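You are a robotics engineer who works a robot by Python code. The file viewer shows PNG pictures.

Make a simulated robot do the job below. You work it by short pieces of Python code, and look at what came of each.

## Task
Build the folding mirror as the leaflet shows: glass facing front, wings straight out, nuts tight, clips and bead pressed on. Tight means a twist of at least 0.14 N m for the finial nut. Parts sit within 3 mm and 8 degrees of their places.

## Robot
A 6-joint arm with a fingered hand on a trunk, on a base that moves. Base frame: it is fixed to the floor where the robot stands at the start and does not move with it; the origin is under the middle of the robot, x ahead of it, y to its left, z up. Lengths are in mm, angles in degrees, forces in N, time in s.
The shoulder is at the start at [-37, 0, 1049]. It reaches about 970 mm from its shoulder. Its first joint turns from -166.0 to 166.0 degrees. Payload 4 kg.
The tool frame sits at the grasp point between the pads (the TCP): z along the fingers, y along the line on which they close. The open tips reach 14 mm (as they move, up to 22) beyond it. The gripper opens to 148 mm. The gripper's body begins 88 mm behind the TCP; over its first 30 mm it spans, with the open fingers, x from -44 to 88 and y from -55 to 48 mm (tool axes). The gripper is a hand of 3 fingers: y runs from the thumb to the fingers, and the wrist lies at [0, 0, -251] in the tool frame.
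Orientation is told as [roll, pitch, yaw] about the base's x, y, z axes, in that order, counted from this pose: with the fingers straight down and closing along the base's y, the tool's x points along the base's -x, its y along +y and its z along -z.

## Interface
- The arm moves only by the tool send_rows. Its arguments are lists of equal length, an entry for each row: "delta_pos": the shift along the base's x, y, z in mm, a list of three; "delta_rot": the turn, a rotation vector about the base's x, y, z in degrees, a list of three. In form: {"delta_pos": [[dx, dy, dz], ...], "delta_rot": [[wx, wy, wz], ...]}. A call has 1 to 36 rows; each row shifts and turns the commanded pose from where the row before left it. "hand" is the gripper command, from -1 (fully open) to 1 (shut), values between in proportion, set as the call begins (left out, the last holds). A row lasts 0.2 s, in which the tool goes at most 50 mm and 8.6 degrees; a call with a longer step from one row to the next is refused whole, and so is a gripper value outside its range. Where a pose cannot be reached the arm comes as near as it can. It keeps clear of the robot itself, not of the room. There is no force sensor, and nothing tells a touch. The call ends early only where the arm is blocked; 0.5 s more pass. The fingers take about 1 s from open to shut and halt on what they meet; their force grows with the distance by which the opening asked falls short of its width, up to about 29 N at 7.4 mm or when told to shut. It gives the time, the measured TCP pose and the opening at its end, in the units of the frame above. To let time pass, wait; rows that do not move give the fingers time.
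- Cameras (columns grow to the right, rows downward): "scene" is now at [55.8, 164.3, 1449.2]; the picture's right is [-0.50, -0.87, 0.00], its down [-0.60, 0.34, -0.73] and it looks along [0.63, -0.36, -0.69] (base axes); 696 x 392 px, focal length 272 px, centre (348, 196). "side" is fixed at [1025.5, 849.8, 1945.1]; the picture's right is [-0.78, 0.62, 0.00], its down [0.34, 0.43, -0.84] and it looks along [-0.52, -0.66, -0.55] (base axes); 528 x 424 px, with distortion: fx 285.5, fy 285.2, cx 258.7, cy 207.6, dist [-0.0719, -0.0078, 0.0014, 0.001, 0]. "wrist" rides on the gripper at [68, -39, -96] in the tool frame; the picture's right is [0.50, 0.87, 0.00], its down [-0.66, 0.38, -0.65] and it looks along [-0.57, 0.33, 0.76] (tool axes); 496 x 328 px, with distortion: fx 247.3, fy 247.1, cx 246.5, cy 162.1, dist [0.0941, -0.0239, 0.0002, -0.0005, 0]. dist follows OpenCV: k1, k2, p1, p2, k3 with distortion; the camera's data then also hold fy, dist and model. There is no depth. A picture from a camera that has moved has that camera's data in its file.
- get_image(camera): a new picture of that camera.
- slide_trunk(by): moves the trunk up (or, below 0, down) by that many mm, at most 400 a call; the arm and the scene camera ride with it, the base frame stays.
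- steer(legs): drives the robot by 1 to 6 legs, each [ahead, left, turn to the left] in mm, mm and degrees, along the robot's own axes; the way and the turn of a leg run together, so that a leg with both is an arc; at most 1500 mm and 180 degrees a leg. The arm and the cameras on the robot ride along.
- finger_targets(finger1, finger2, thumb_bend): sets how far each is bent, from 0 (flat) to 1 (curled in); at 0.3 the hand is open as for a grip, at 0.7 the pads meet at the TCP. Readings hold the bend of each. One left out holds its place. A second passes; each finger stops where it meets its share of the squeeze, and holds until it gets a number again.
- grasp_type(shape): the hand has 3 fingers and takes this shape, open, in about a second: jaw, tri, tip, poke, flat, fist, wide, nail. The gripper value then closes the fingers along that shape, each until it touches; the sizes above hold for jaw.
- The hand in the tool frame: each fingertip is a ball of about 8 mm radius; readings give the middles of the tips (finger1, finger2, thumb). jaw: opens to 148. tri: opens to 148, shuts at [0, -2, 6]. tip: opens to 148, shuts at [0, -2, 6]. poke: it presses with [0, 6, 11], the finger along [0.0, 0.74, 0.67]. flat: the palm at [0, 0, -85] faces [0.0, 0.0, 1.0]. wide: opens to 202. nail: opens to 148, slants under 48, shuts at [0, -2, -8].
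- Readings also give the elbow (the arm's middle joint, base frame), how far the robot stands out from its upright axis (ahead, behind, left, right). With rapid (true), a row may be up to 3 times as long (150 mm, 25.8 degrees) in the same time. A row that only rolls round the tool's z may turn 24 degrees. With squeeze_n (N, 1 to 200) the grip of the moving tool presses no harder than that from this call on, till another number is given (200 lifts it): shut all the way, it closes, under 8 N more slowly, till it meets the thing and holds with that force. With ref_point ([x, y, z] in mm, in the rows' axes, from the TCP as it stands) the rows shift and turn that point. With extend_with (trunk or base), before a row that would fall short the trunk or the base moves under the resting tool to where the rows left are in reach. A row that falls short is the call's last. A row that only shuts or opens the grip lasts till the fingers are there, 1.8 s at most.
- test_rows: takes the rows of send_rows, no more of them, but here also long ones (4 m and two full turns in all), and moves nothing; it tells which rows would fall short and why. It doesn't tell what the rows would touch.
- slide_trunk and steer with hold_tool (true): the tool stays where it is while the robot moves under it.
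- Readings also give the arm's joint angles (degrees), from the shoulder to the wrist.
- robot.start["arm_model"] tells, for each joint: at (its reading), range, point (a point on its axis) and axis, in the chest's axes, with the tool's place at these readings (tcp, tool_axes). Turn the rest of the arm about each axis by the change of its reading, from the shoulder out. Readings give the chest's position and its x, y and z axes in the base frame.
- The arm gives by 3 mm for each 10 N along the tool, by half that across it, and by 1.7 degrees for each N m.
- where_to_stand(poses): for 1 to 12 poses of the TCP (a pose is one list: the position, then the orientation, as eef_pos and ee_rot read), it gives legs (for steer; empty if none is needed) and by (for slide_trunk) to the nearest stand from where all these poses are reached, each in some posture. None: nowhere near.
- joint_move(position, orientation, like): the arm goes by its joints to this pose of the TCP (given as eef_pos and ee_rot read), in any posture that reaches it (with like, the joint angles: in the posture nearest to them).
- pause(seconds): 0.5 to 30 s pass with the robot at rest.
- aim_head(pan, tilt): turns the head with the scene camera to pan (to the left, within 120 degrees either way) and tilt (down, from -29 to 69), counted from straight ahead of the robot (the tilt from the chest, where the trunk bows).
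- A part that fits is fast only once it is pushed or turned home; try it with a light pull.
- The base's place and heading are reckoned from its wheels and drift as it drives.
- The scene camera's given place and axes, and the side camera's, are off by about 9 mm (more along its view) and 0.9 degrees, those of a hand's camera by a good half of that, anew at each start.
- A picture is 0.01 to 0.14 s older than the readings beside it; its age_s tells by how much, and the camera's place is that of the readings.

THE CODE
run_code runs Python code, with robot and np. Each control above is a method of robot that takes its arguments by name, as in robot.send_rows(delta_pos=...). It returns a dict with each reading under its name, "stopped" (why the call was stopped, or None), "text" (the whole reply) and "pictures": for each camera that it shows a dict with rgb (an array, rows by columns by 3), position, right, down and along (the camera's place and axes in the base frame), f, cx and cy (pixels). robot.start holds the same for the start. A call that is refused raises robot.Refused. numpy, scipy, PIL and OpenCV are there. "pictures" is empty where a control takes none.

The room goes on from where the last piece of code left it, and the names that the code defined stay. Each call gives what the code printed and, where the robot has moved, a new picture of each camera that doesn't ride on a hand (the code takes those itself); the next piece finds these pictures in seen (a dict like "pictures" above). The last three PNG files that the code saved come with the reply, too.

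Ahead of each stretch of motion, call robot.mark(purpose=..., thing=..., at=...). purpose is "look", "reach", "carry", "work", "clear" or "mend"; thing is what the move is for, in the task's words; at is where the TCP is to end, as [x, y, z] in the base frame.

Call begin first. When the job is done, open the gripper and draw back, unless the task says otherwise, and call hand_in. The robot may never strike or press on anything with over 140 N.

Request:
begin()

```text
The code runs in /workdir/runs/start0.
t: 0.0
eef_pos: [328.0, 110.1, 1085.8]
ee_rot: [0.0, 0.0, 0.1]
gripper_width: 148.0
shape: jaw
bend: [0.3, 0.3, 0.3]
fingertips: [[70.8, 40.6, 5.9], [-70.9, 39.8, 5.8], [0.0, -82.3, 5.8]]
joint angles: [-19.7, -8.8, 0.0, 109.7, -3.7, 69.5, -69.2]
elbow: [12.7, -5.9, 1421.3]
trunk travel left (down, up): [-200.0, 117.0]
robot x, y, heading: [-1.0, -2.2, 0.2]
stands out: [410.0, 309.0, 361.0, 260.0]
chest position: [-67.6, -0.2, 1054.7]
chest axes: [[0.9839, 0.0, -0.1789], [0.0, 1.0, 0.0], [0.1789, 0.0, 0.9839]]
head pan, tilt: [-29.9, 43.5]
at 0 s; pictures: scene, side
```

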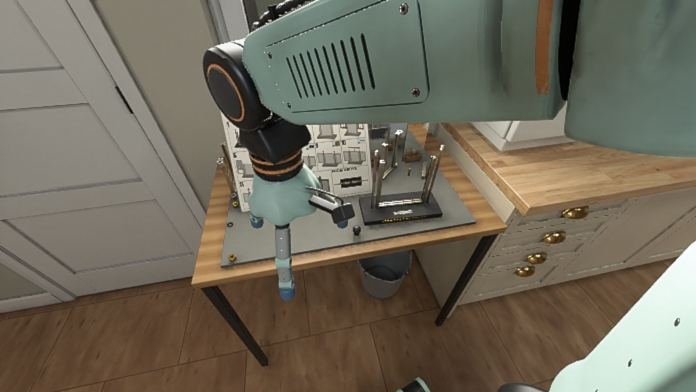

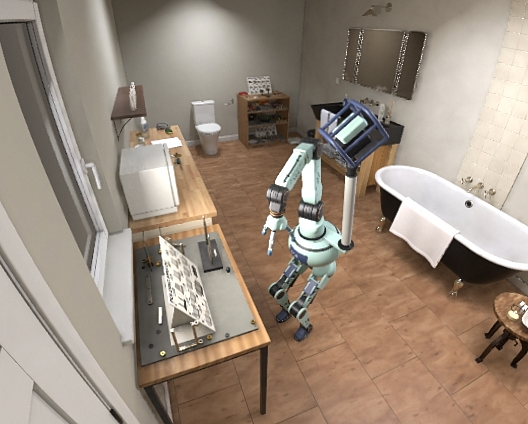

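```python
from PIL import Image
import cv2, os
print(robot.start.keys())
print(robot.start['text'])
print(robot.start['arm_model'])
def save(name, rgb, k=2, box=None):
    im = Image.fromarray(np.asarray(rgb).astype(np.uint8))
    if box: im = im.crop(box)
    im = im.resize((int(im.width*k), int(im.height*k)), Image.LANCZOS)
    im.save(name)
P = robot.start['pictures']
for c in P: print(c, {k:v for k,v in P[c].items() if k!='rgb'})
w = robot.get_image(camera='wrist')
print(w.keys(), w['text'])
save('a.png', P['scene']['rgb'], 4, (180,90,520,310))
save('b.png', P['side']['rgb'], 5, (110,200,300,400))
save('c.png', w['pictures']['wrist']['rgb'], 2.5)
print({k:v for k,v in w['pictures']['wrist'].items() if k!='rgb'})
```

```text
dict_keys(['stopped', 'text', 't', 'eef_pos', 'ee_rot', 'gripper_width', 'shape', 'bend', 'fingertips', 'joint angles', 'elbow', 'trunk travel left (down, up)', 'robot x, y, heading', 'stands out', 'chest position', 'chest axes', 'head pan, tilt', 'pictures', 'arm_model'])
t: 0.0
eef_pos: [328.0, 110.1, 1085.8]
ee_rot: [0.0, 0.0, 0.1]
gripper_width: 148.0
shape: jaw
bend: [0.3, 0.3, 0.3]
fingertips: [[70.8, 40.6, 5.9], [-70.9, 39.8, 5.8], [0.0, -82.3, 5.8]]
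joint angles: [-19.7, -8.8, 0.0, 109.7, -3.7, 69.5, -69.2]
elbow: [12.7, -5.9, 1421.3]
trunk travel left (down, up): [-200.0, 117.0]
robot x, y, heading: [-1.0, -2.2, 0.2]
stands out: [410.0, 309.0, 361.0, 260.0]
chest position: [-67.6, -0.2, 1054.7]
chest axes: [[0.9839, 0.0, -0.1789], [0.0, 1.0, 0.0], [0.1789, 0.0, 0.9839]]
head pan, tilt: [-29.9, 43.5]
{'at': [-19.75, -8.84, 0.0, 109.67, -3.71, 69.5, -69.25], 'range': [[-164.0, 164.0], [-84.0, 118.0], [0.0, 0.0], [2.0, 147.0], [-164.0, 164.0], [-115.0, 115.0], [-172.0, 172.0]], 'point': [[30.0, 0.0, -167.5], [30.0, 0.0, 0.0], [13.8, -5.8, 111.0], [11.2, -6.7, 375.8], [120.2, 32.4, 392.4], [337.4, 110.4, 348.2], [350.0, 110.4, 279.3]], 'axis': [[0.0, 0.0, -1.0], [-0.3379, 0.9412, 0.0], [0.0, 0.0, 0.0], [-0.3379, 0.9412, 0.0], [0.9244, 0.3319, -0.1879], [-0.3486, 0.9351, -0.0635], [0.179, -0.0001, -0.9839]], 'slides': [False, False, False, False, False, False, False], 'tcp': [382.3, 110.3, 101.6], 'tool_axes': [[-0.9839, 0.0, -0.179], [0.0, 1.0, -0.0001], [0.179, -0.0001, -0.9839]]}
scene {'position': array([  55.8,  164.3, 1449.2]), 'right': array([-0.4978, -0.8673,  0.    ]), 'down': array([-0.5969,  0.3426, -0.7255]), 'along': array([ 0.6292, -0.3612, -0.6882]), 'f': 271.6, 'cx': 348.0, 'cy': 196.0, 'age_s': 0.023}
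wrist {'position': array([ 258.4,   71. , 1182.6]), 'right': array([-0.4989,  0.8666, -0.002 ]), 'down': array([0.6554, 0.3789, 0.6534]), 'along': array([ 0.567 ,  0.3246, -0.7571]), 'f': 247.3, 'cx': 246.5, 'cy': 162.1, 'fy': 247.1, 'dist': array([ 0.0941, -0.0239,  0.0002, -0.0005,  0.    ]), 'model': 'radial', 'age_s': 0.023}
side {'position': array([1025.5,  849.8, 1945.1]), 'right': array([-0.784 ,  0.6208,  0.    ]), 'down': array([ 0.3411,  0.4309, -0.8355]), 'along': array([-0.5186, -0.655 , -0.5496]), 'f': 285.5, 'cx': 258.7, 'cy': 207.6, 'fy': 285.2, 'dist': array([-0.0719, -0.0078,  0.0014,  0.001 ,  0.    ]), 'model': 'radial', 'age_s': 0.025}
dict_keys(['stopped', 'text', 'taken', 'pictures']) taken
{'position': array([ 258.4,   71. , 1182.6]), 'right': array([-0.4989,  0.8666, -0.002 ]), 'down': array([0.6554, 0.3789, 0.6534]), 'along': array([ 0.567 ,  0.3246, -0.7571]), 'f': 247.3, 'cx': 246.5, 'cy': 162.1, 'fy': 247.1, 'dist': array([ 0.0941, -0.0239,  0.0002, -0.0005,  0.    ]), 'model': 'radial', 'age_s': 0.023}
at 0 s; pictures: a.png, b.png, c.png
```

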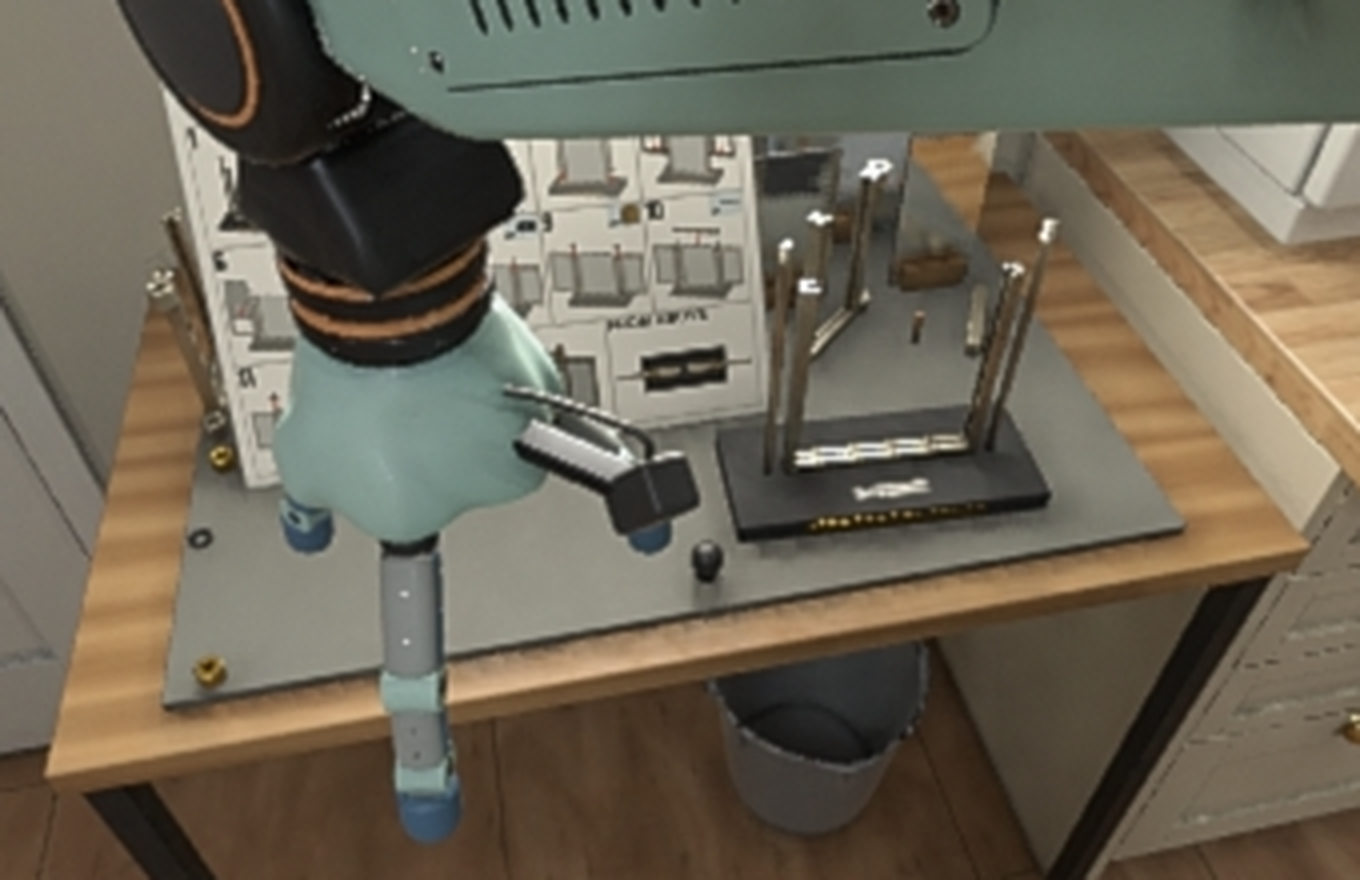

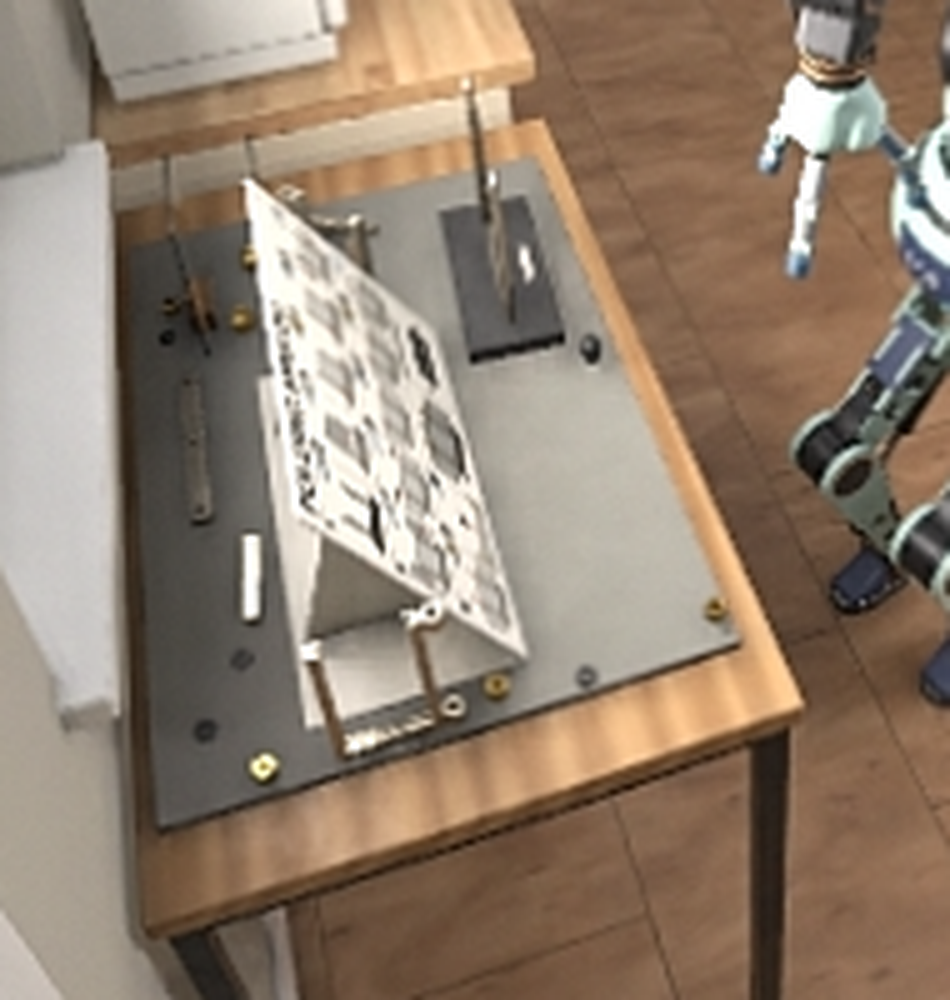

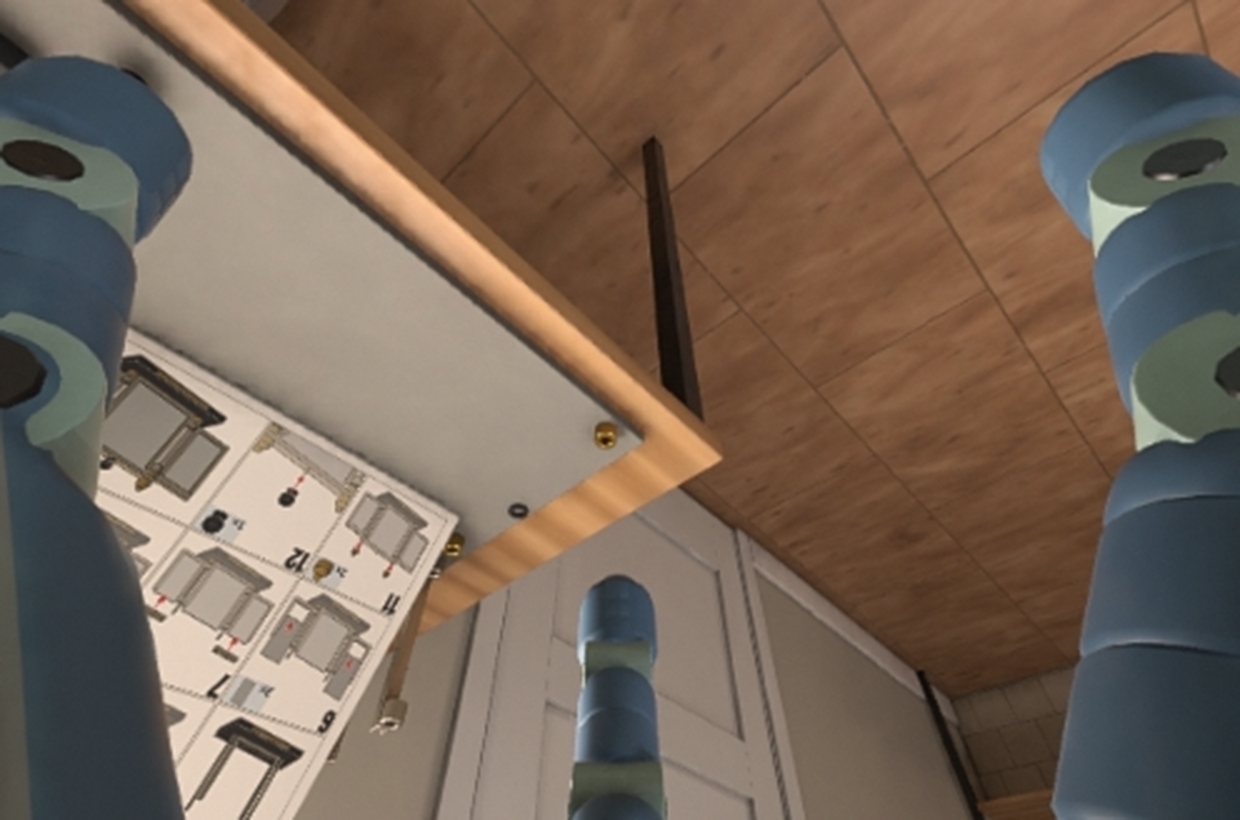

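```python
from scipy.spatial.transform import Rotation as Rot
np.set_printoptions(precision=1, suppress=True, linewidth=160)
def Kof(c): return np.array([[c['f'],0,c['cx']],[0,c.get('fy',c['f']),c['cy']],[0,0,1.]])
def Dof(c): return np.array(c.get('dist',np.zeros(5)),float)
def Rof(c):
    M=np.array([c['right'],c['down'],c['along']],float)
    U,S,V=np.linalg.svd(M); return U@V
def ray(c,uv):
    n=cv2.undistortPointsIter(np.array([[uv]],float),Kof(c),Dof(c),None,None,(3,50,1e-9))[0,0]
    d=Rof(c).T@np.array([n[0],n[1],1.]); return np.array(c['position'],float), d/np.linalg.norm(d)
def onz(c,uv,z):
    o,d=ray(c,uv); return o+d*(z-o[2])/d[2]
def proj(c,X):
    X=np.atleast_2d(np.array(X,float)); Y=(X-c['position'])@Rof(c).T
    p,_=cv2.projectPoints(Y,np.zeros(3),np.zeros(3),Kof(c),Dof(c)); return p[:,0,:].squeeze()
def tri(obs):
    A=np.zeros((3,3));b=np.zeros(3);rs=[]
    for c,uv in obs:
        o,d=ray(c,uv);M=np.eye(3)-np.outer(d,d);A+=M;b+=M@o;rs.append((o,M))
    X=np.linalg.solve(A,b); return X,[round(float(np.linalg.norm(M@(X-o))),1) for o,M in rs]
S0=P['scene'];D0=P['side'];W0=w['pictures']['wrist']
def sa(x,y): return (180+x/4-.5,90+y/4-.5)
def sb(x,y): return (110+x/5-.5,200+y/5-.5)
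def sc(x,y): return (x/2.5-.5,y/2.5-.5)
print('mat corner FL',tri([(S0,sa(165,708)),(D0,sb(741,642)),(W0,sc(641,438))]))
print('table FL',tri([(S0,sa(47,775)),(D0,sb(803,707)),(W0,sc(722,456))]))
print('nut FL',tri([(S0,sa(209,670)),(D0,sb(715,607)),(W0,sc(606,435))]))
print('washer',tri([(S0,sa(201,538)),(D0,sb(587,676)),(W0,sc(518,510))]))
print('mat FR',tri([(S0,sa(1184,527)),(D0,sb(534,156))]))
print('table FR',tri([(S0,sa(1308,547)),(D0,sb(541,120))]))
print('bead',tri([(S0,sa(707,560)),(D0,sb(590,348))]))
print('post R',tri([(S0,sa(1048,230)),(D0,sb(467,84))]))
print('post L',tri([(S0,sa(786,246)),(D0,sb(492,178))]))
print('leaf BL',tri([(S0,sa(248,490)),(D0,sb(526,657)),(W0,sc(459,518))]))
```

```text
mat corner FL (array([561.9, 261.5, 814.8]), [4.6, 2.9, 6.9])
table FL (array([554.9, 338.7, 805.1]), [6.1, 3.1, 8.6])
nut FL (array([563.8, 227.9, 829.4]), [6.0, 3.8, 9.0])
washer (array([691.1, 208.5, 821.8]), [7.1, 1.4, 8.2])
mat FR (array([ 340.9, -453.3,  815.7]), [0.2, 0.2])
table FR (array([ 284.3, -531.3,  803. ]), [0.8, 0.8])
bead (array([ 481.1, -107. ,  836.7]), [0.6, 0.6])
post R (array([ 466.4, -357.2, 1041.2]), [4.1, 4.1])
post L (array([ 531.3, -189.4, 1046.5]), [4.5, 4.5])
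leaf BL (array([723.3, 164.6, 824.6]), [4.9, 3.6, 8.0])
at 0 s; pictures: none, as the robot has not moved
```

```python
ang=np.radians(-17.2)
eV=np.array([np.cos(ang),np.sin(ang),0]); eL=np.array([-np.sin(ang),np.cos(ang),0])
def tv(X): X=np.array(X); return np.array([X@eV,X@eL,X[2]])
items=dict(matFL=(741,642),matBL=(160,827),matFR=(534,156),matBR=(128,245),nutFL=(715,610),wash1=(587,676),nut2=(497,686),ring=(453,706),nut3=(263,767),wash2=(205,730),wash3=(243,659),clip1a=(251,535),clip1b=(251,620),bar_a=(191,380),bar_b=(202,521),wash4=(167,337),nut4=(168,308),nut5=(240,318),nut6=(250,258),bead=(590,352),wingLa=(345,752),wingLb=(440,722),leafBL=(526,657),leafback=(306,725),glassC=(207,350),baseA=(472,362),baseB=(565,342),baseC=(525,203),baseD=(441,217))
for k,p in items.items():
    X=onz(D0,sb(*p),815); print(k,X,tv(X))
print('leaf top L',tri([(S0,sa(160,70)),(D0,sb(297,513))]))
save('a.png', D0['rgb'], 8, (120,215,250,300))
save('b.png', D0['rgb'], 8, (125,290,275,385))
save('c.png', S0['rgb'], 8, (340,110,480,240))
```

```text
matFL [563.9 259.3 815. ] [462.  414.5 815. ]
matBL [1038.3  109.4  815. ] [959.6 411.5 815. ]
matFR [ 340.4 -454.4  815. ] [ 459.6 -333.4  815. ]
matBR [ 817.1 -607.8  815. ] [ 960.3 -339.1  815. ]
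nutFL [562.1 219.1 815. ] [472.1 375.5 815. ]
wash1 [689.7 203.2 815. ] [598.7 398.1 815. ]
nut2 [756.5 163.7 815. ] [674.2 380.1 815. ]
ring [796.1 157.2 815. ] [714.  385.6 815. ]
nut3 [949.6 110.8 815. ] [874.4 386.6 815. ]
wash2 [975.8  49.9 815. ] [917.4 336.3 815. ]
wash3 [922.5   5.  815. ] [879.7 277.6 815. ]
clip1a [ 863.3 -117.   815. ] [859.3 143.5 815. ]
clip1b [900.7 -28.3 815. ] [868.8 239.3 815. ]
bar_a [ 835.6 -347.7  815. ] [901.  -85.1 815. ]
bar_b [ 895.1 -161.5  815. ] [902.9 110.4 815. ]
wash4 [ 833.5 -427.   815. ] [ 922.5 -161.4  815. ]
nut4 [ 816.3 -471.6  815. ] [ 919.3 -209.1  815. ]
nut5 [ 756.5 -405.5  815. ] [ 842.6 -163.6  815. ]
nut6 [ 708.1 -494.5  815. ] [ 822.6 -263.   815. ]
bead [ 473.7 -119.8  815. ] [488.   25.6 815. ]
wingLa [888.8 139.6 815. ] [807.8 396.2 815. ]
wingLb [812.2 163.5 815. ] [727.5 396.4 815. ]
leafBL [721.8 154.9 815. ] [643.7 361.4 815. ]
leafback [904.5  97.2 815. ] [835.3 360.4 815. ]
glassC [ 805.1 -380.2  815. ] [ 881.5 -125.1  815. ]
baseA [ 582.4 -185.9  815. ] [611.3  -5.3 815. ]
baseB [ 487.  -149.3  815. ] [509.4   1.4 815. ]
baseC [ 398.4 -380.5  815. ] [ 493.1 -245.7  815. ]
baseD [ 492.9 -421.   815. ] [ 595.4 -256.4  815. ]
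leaf top L (array([ 870. ,  120.3, 1099.1]), [6.0, 6.0])
at 0 s; pictures: a.png, b.png, c.png
```

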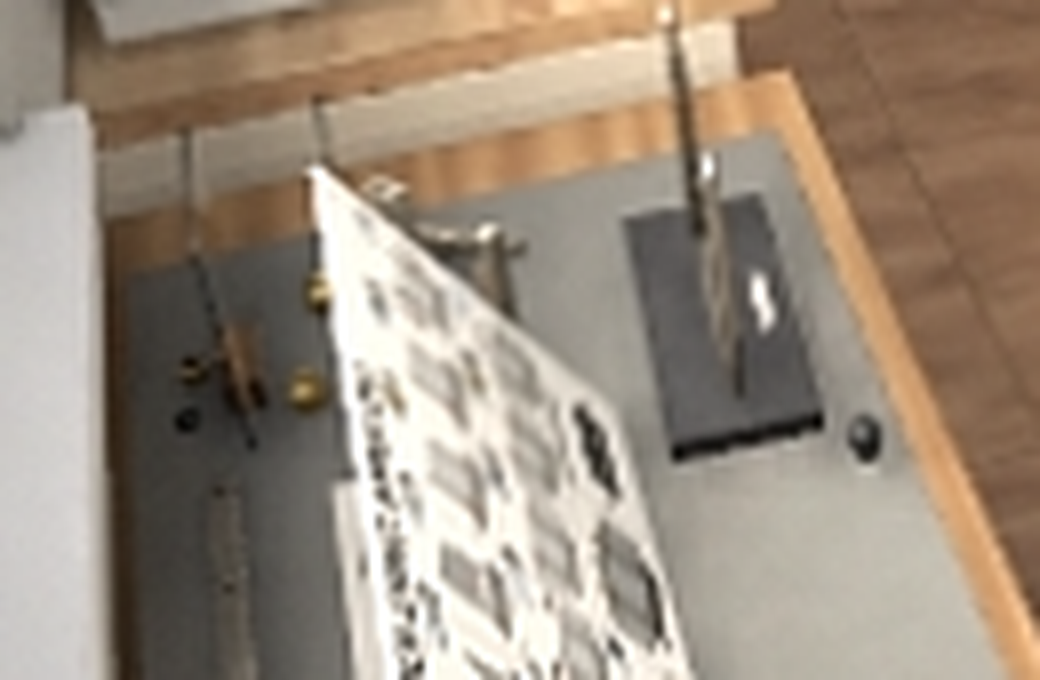

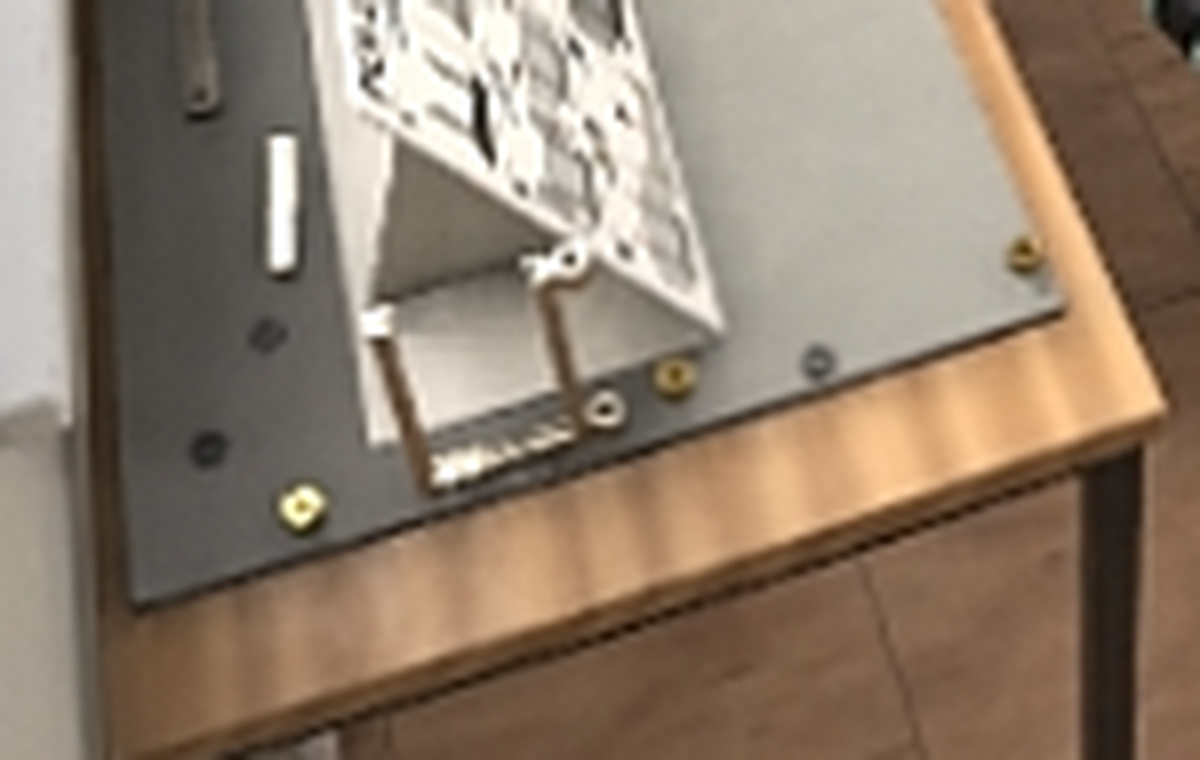

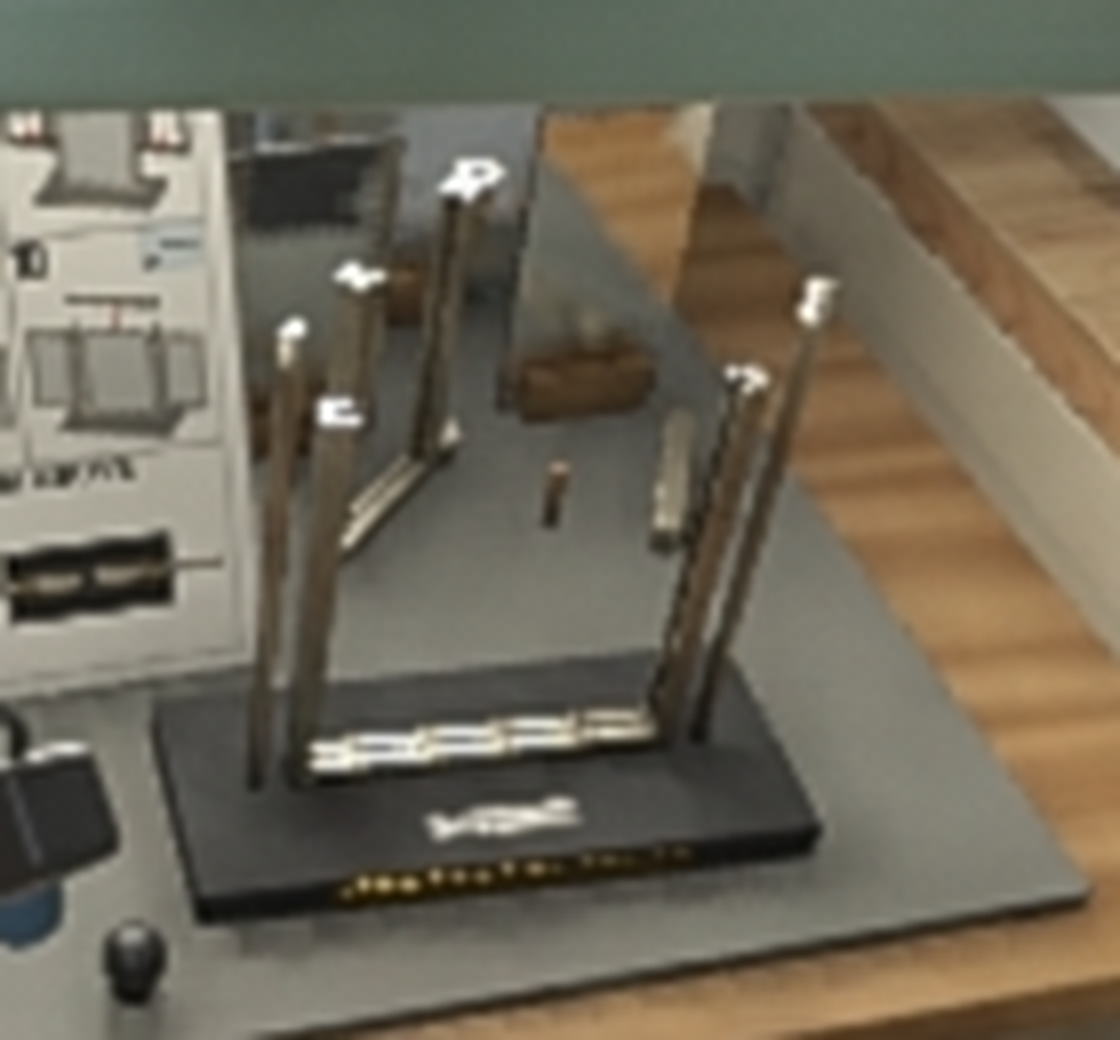

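```python
def bt(p): return p[0]*eV+p[1]*eL+np.array([0,0,p[2]])   # table (V,L,z) -> base
def onplane(c,uv,n,d):
    o,r=ray(c,uv); n=np.array(n,float); return o+r*(d-o@n)/(r@n)
TL=tv(onplane(D0,sb(297,513),eL,361)); print('TL',TL)
print('TR',tv(onplane(D0,sb(247,180),eV,TL[0])))
print('BR',tv(onz(S0,sa(768,420),820)), 'BL',tv(onz(S0,sa(248,490),820)))
print('bucket',tv(onz(S0,(382,292),0)))
print('sill',[tv(onplane(D0,sb(*p),eV,985)) for p in [(115,700),(105,145)]])
AM=robot.start['arm_model']
q0=np.array(AM['at']); PT=np.array(AM['point']); AX=np.array(AM['axis']); RNG=np.array(AM['range'])
def fk_chest(q,full=False):
    R=np.eye(3);t=np.zeros(3);pts=[]
    for i in range(7):
        pts.append(R@PT[i]+t)
        if i==2: continue
        a=AX[i]/np.linalg.norm(AX[i]); Ri=Rot.from_rotvec(a*np.radians(q[i]-q0[i])).as_matrix()
        t=t+R@(PT[i]-Ri@PT[i]); R=R@Ri
    p=R@np.array(AM['tcp'])+t; Rt=R@np.array(AM['tool_axes']).T
    return (p,Rt,np.array(pts)) if full else (p,Rt)
st=robot.start
def fk(q,s,full=False):
    C=np.array(s['chest axes']).T; c=np.array(s['chest position'])
    p,R,pts=fk_chest(q,True)
    return (C@p+c,C@R,pts@C.T+c) if full else (C@p+c,C@R)
print(fk(q0,st,True))
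print(fk_chest(np.zeros(7),True))
for p in [(917,336,820),(922,-161,820),(550,-125,1200),(550,-125,840),(472,375,820)]:
    print(p,robot.where_to_stand(poses=[list(bt(p))+[0,0,-47]])['text'])
save('a.png', D0['rgb'], 4, (230,90,400,350))
```

```text
TL [ 794.3  361.  1078. ]
TR [ 794.3  -77.9 1064.5]
BR [641.7 -51.1 820. ] BL [653.9 373.6 820. ]
bucket [ 684.5 -176.     0. ]
sill [array([985. , 296.9, 836. ]), array([ 985. , -558.7,  815.3])]
(array([ 326.7,  110.1, 1086.3]), array([[-1., -0.,  0.],
       [ 0.,  1., -0.],
       [-0., -0., -1.]]), array([[ -68. ,   -0.2,  884.5],
       [ -38.1,   -0.2, 1049.3],
       [ -34.2,   -6. , 1161.4],
       [  10.7,   -6.9, 1422.4],
       [ 120.9,   32.2, 1419.3],
       [ 326.7,  110.2, 1336.9],
       [ 326.7,  110.2, 1266.9]]))
(array([ 30. ,   0. , 970.7]), array([[-0., -1., -0.],
       [ 1., -0., -0.],
       [ 0., -0.,  1.]]), array([[  30. ,    0. , -167.5],
       [  30. ,    0. ,    0. ],
       [  30.1,    0. ,  112.3],
       [  68. ,    0. ,  374.4],
       [  30. ,    0. ,  485. ],
       [  30. ,    0. ,  720. ],
       [  29.9,    0. ,  790. ]]))
(917, 336, 820) legs: [[375.0, 75.0, 0.0]]
by: 0.0
(922, -161, 820) legs: [[375.0, -75.0, 0.0]]
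by: -100.0
(550, -125, 1200) legs: [[75.0, -75.0, 0.0]]
by: 100.0
(550, -125, 840) legs: []
by: 100.0
(472, 375, 820) legs: [[75.0, 0.0, 0.0]]
by: 0.0
at 0 s; pictures: scene, side, a.png
```

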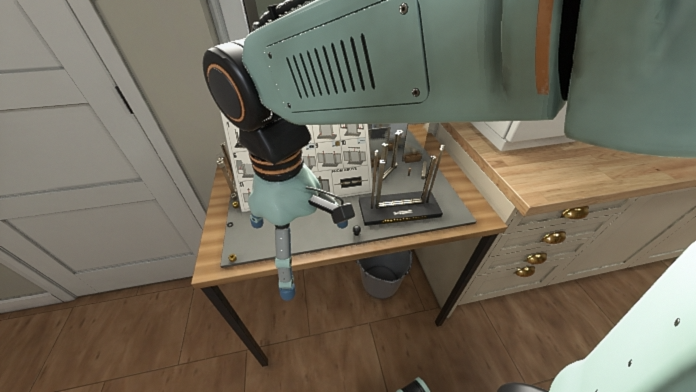

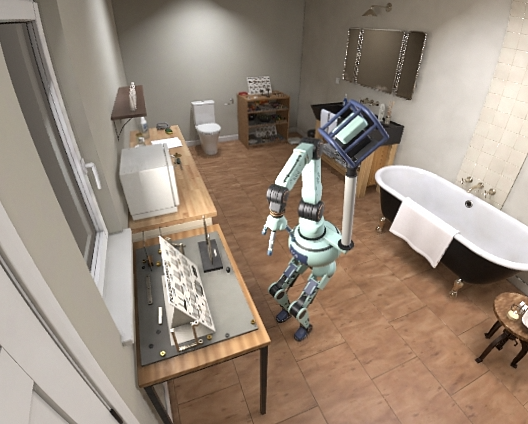

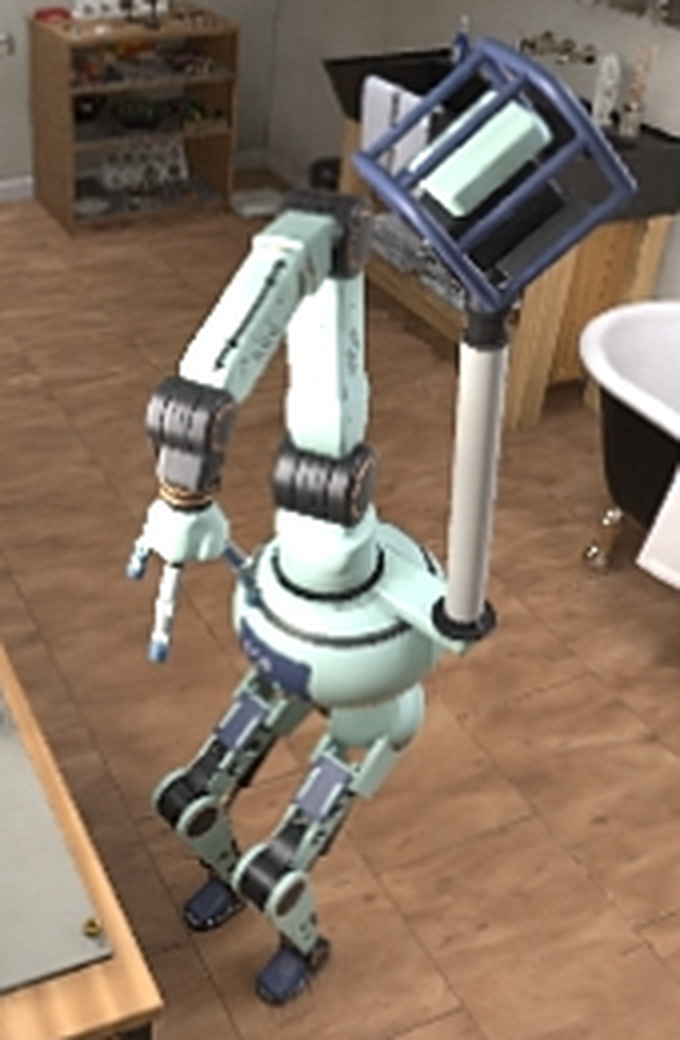

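```python
from scipy.spatial.transform import Slerp
import pickle
R0=np.diag([-1.,1,-1])
def Rz(a): return Rot.from_euler('z',a,degrees=True).as_matrix()
def Rax(ax,a): ax=np.array(ax,float); return Rot.from_rotvec(ax/np.linalg.norm(ax)*np.radians(a)).as_matrix()
def rpy2R(e): return Rot.from_euler('xyz',e,degrees=True).as_matrix()@R0
def R2rpy(R): return Rot.from_matrix(R@R0).as_euler('xyz',degrees=True)
class G: pass
G.s=robot.start; G.p=np.array(G.s['eef_pos']); G.R=rpy2R(G.s['ee_rot']); G.n=0; G.pics={}
def upd(r,resync=False):
    G.s=r
    if resync or r.get('stopped'): G.p=np.array(r['eef_pos']); G.R=rpy2R(r['ee_rot'])
    return r
def rep(r=None):
    r=r or G.s
    print('t',r['t'],'stop',r['stopped'],'| tcp',tv(r['eef_pos']),'cmd',tv(G.p),'rot',r['ee_rot'],'w',r['gripper_width'],'q',r['joint angles'])
def mkrows(wps,v=40,w=7.5,ease=True,rnd=25,p0=None,Rs0=None):
    ps=[G.p if p0 is None else p0]+[np.array(x[0],float) for x in wps]; Rs=[G.R if Rs0 is None else Rs0]
    for x in wps: Rs.append(Rs[-1] if x[1] is None else x[1])
    T=[0]
    for i in range(1,len(ps)):
        vi=wps[i-1][2] if len(wps[i-1])>2 else v
        rv=Rot.from_matrix(Rs[i]@Rs[i-1].T).as_rotvec(); a=np.degrees(np.linalg.norm(rv))
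        T.append(T[-1]+max(np.linalg.norm(ps[i]-ps[i-1])/vi,a/w,1e-3))
    T=np.array(T); sl=Slerp(T,Rot.from_matrix(np.array(Rs))); ps=np.array(ps)
    if ease and T[-1]>2:
        n=int(np.ceil(T[-1]+1.5)); wt=np.ones(n); wt[0]=wt[-1]=.4; wt[1]=wt[-2]=.85
    else:
        n=max(1,int(np.ceil(T[-1]-1e-6))); wt=np.ones(n)
    ts=np.minimum(np.concatenate([[0],np.cumsum(wt)])/wt.sum()*T[-1],T[-1])
    PP=np.stack([np.interp(ts,T,ps[:,k]) for k in range(3)],1); RR=sl(ts)
    dp=np.diff(PP,axis=0); dr=np.degrees((RR[1:]*RR[:-1].inv()).as_rotvec())
    return dp,dr,PP,RR.as_matrix()
def send(dp,dr,**kw):
    dp=np.array(dp,float);dr=np.array(dr,float)
    for i in range(0,len(dp),36):
        a,b=dp[i:i+36],dr[i:i+36]
        r=robot.send_rows(delta_pos=a.round(3).tolist(),delta_rot=b.round(4).tolist(),**kw)
        G.p=G.p+a.sum(0)
        for x in b: G.R=Rot.from_rotvec(np.radians(x)).as_matrix()@G.R
        upd(r)
        if r['stopped']: print('STOPPED',r['text']); break
    return r
def go(wps,v=40,w=7.5,ease=True,quiet=False,**kw):
    dp,dr,PP,RR=mkrows(wps,v,w,ease); r=send(dp,dr,**kw)
    if not quiet: rep()
    return r
def test(wps,v=40,w=7.5):
    dp,dr,PP,RR=mkrows(wps,v,w); print(len(dp),robot.test_rows(delta_pos=dp[:36].tolist(),delta_rot=dr[:36].tolist())['text'])
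def snap(name,cam='wrist'):
    c=dict(robot.get_image(camera=cam)['pictures'][cam]); c['s']={k:v for k,v in G.s.items() if k not in('pictures','text')}; G.pics[name]=c
    os.makedirs('pk',exist_ok=True); pickle.dump(c,open(f'pk/{name}.pk','wb')); return c
CAMT=np.array([68.,-39,-96])
def camR(head,tilt=0):  # camera heading relative to table V, tool tilted forward
    return Rz(-17.2+head)@Rax([0,1,0],-tilt)@Rz(-29.8)@R0
R1=camR(0,17); p1=bt((510,250,1072))-R1@CAMT
print(tv(p1),R2rpy(R1)); test([(p1,R1)])
robot.mark(purpose='look',thing='leaflet',at=p1.tolist())
go([(p1,R1)])
c=snap('leaf1'); save('a.png',c['rgb'][::-1,::-1],3)
```

```text
[ 613.   250.  1003.1] [  8.6 -14.7 -48.1]
11 every row is in reach
fingertips at the last pose, as now bent (base frame): [[644.0, 137.0, 985.0], [736.0, 34.0, 1021.0], [603.0, 1.0, 985.0]]
t 2.7 stop None | tcp [ 612.6  249.3 1002. ] cmd [ 613.   250.  1003.1] rot [8.5, -14.6, -48.0] w 148.0 q [-7.7, 33.8, 0.0, 60.4, -9.6, 60.5, -32.1]
at 3 s; pictures: scene, side, a.png
```

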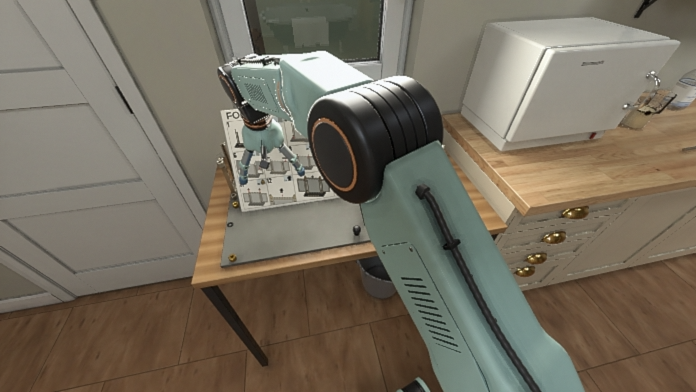

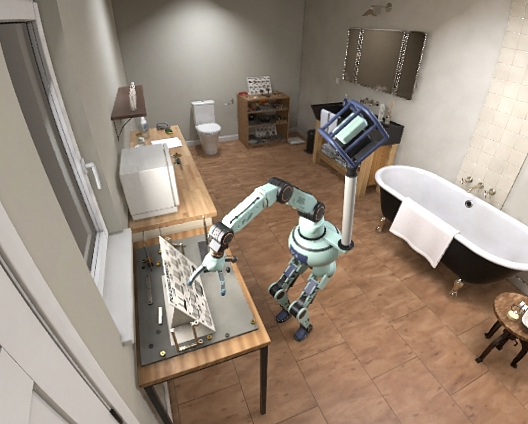

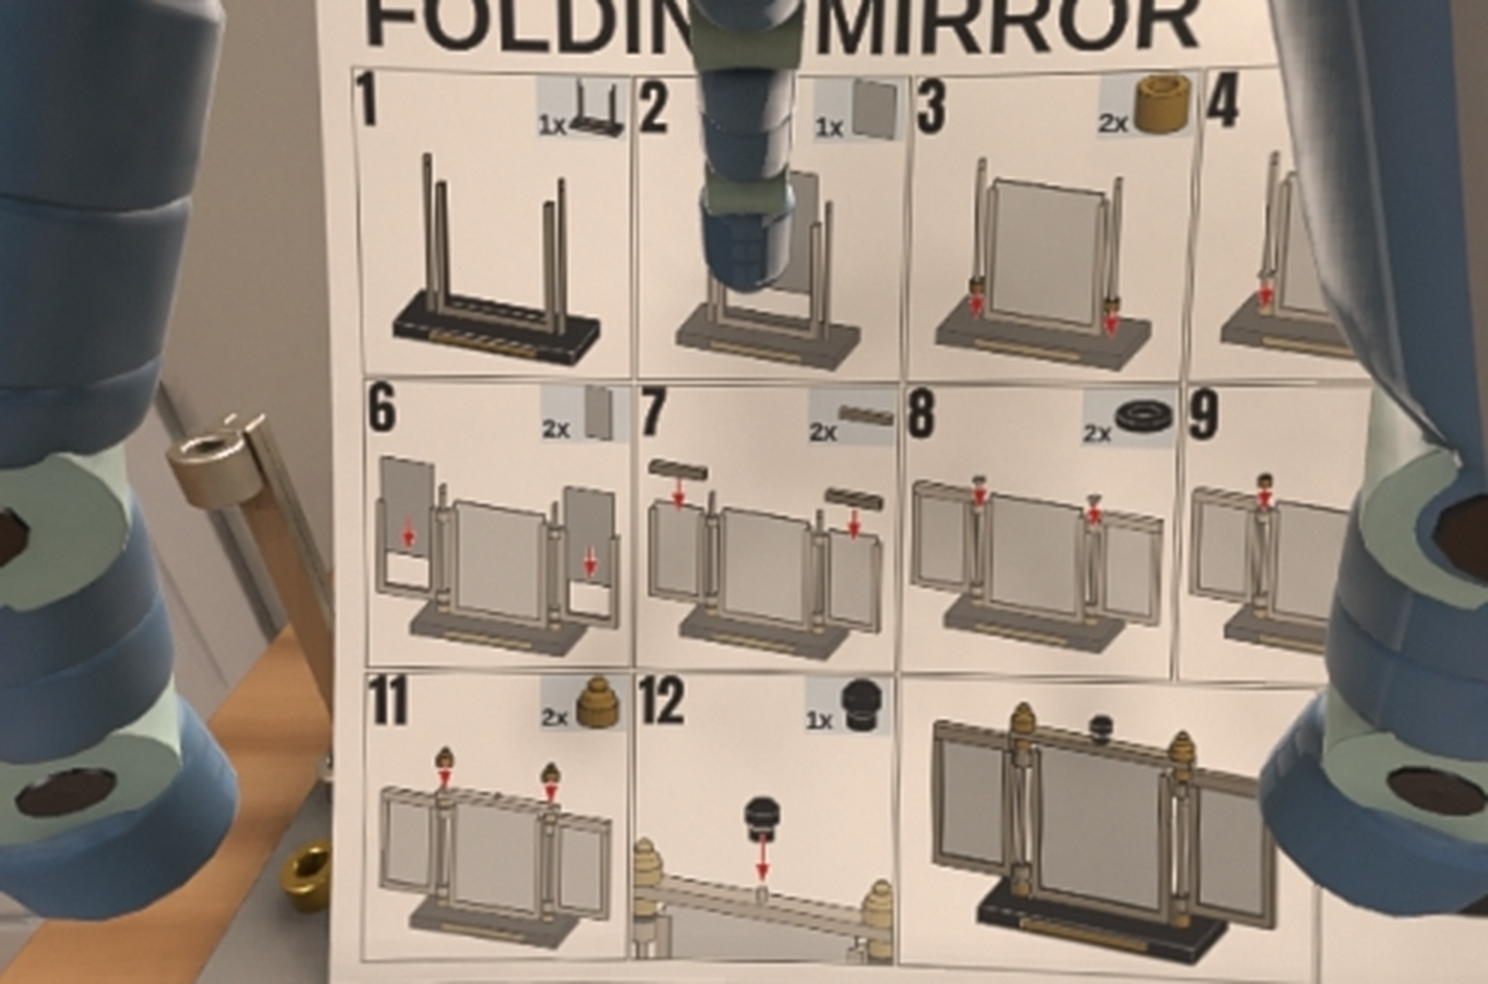

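```python
R1=camR(-18,17); p1=bt((510,150,1078))-R1@CAMT
print(tv(p1),R2rpy(R1))
robot.mark(purpose='look',thing='leaflet',at=p1.tolist())
go([(p1,R1)])
c=snap('leaf2'); save('a.png',c['rgb'][::-1,::-1],3)
```

```text
[ 608.   118.2 1009.1] [  8.6 -14.7 -66.1]
t 4.1 stop None | tcp [ 608.1  118.  1008.5] cmd [ 608.   118.2 1009.1] rot [8.8, -14.9, -66.2] w 148.0 q [2.6, 26.2, 0.0, 72.9, -10.5, 56.3, -22.7]
at 4 s; pictures: scene, side, a.png
```

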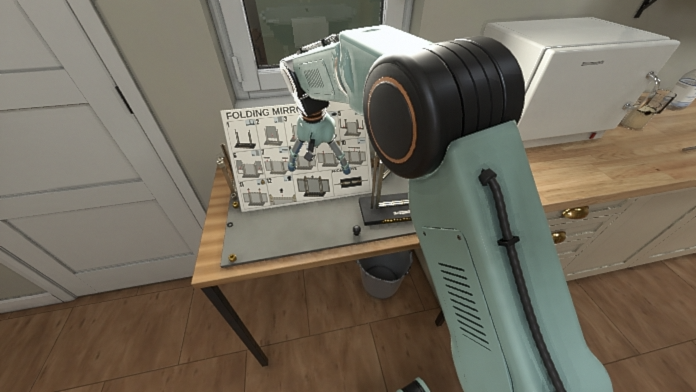

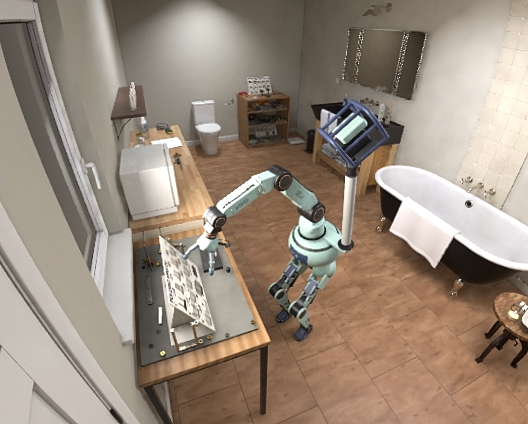

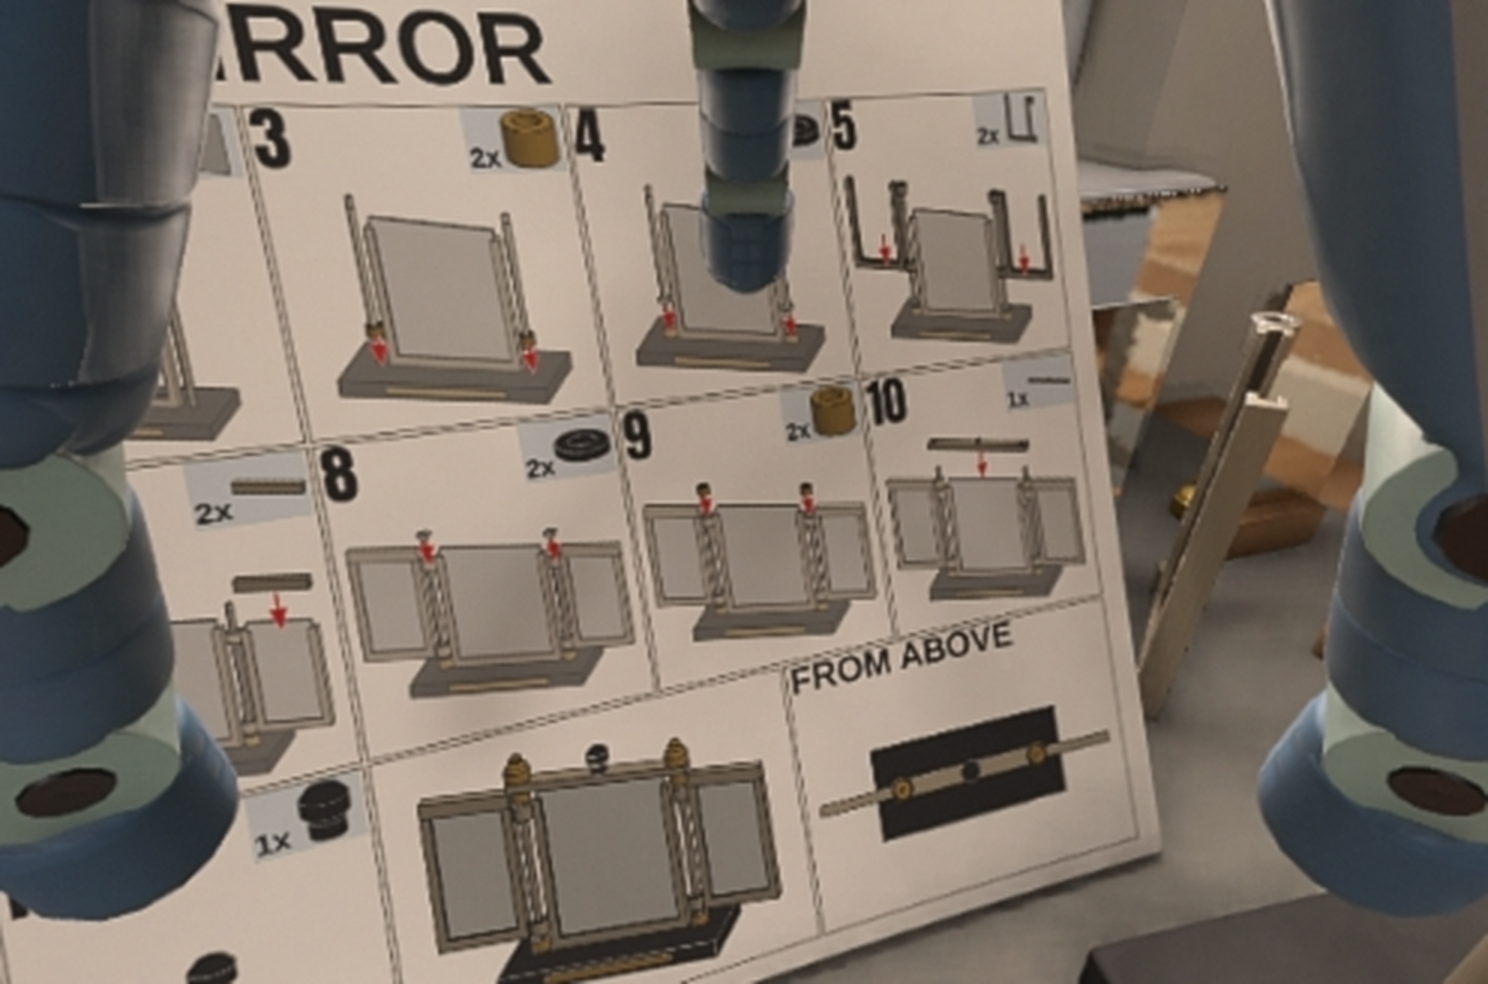

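```python
a=G.pics['leaf1']['rgb'][::-1,::-1]; b=G.pics['leaf2']['rgb'][::-1,::-1]
save('a.png',a,6,(115,120,400,328))
save('b.png',b,7,(180,20,390,215))
save('c.png',b,8,(340,40,470,260))
```

```text
at 4 s; pictures: a.png, b.png, c.png
```

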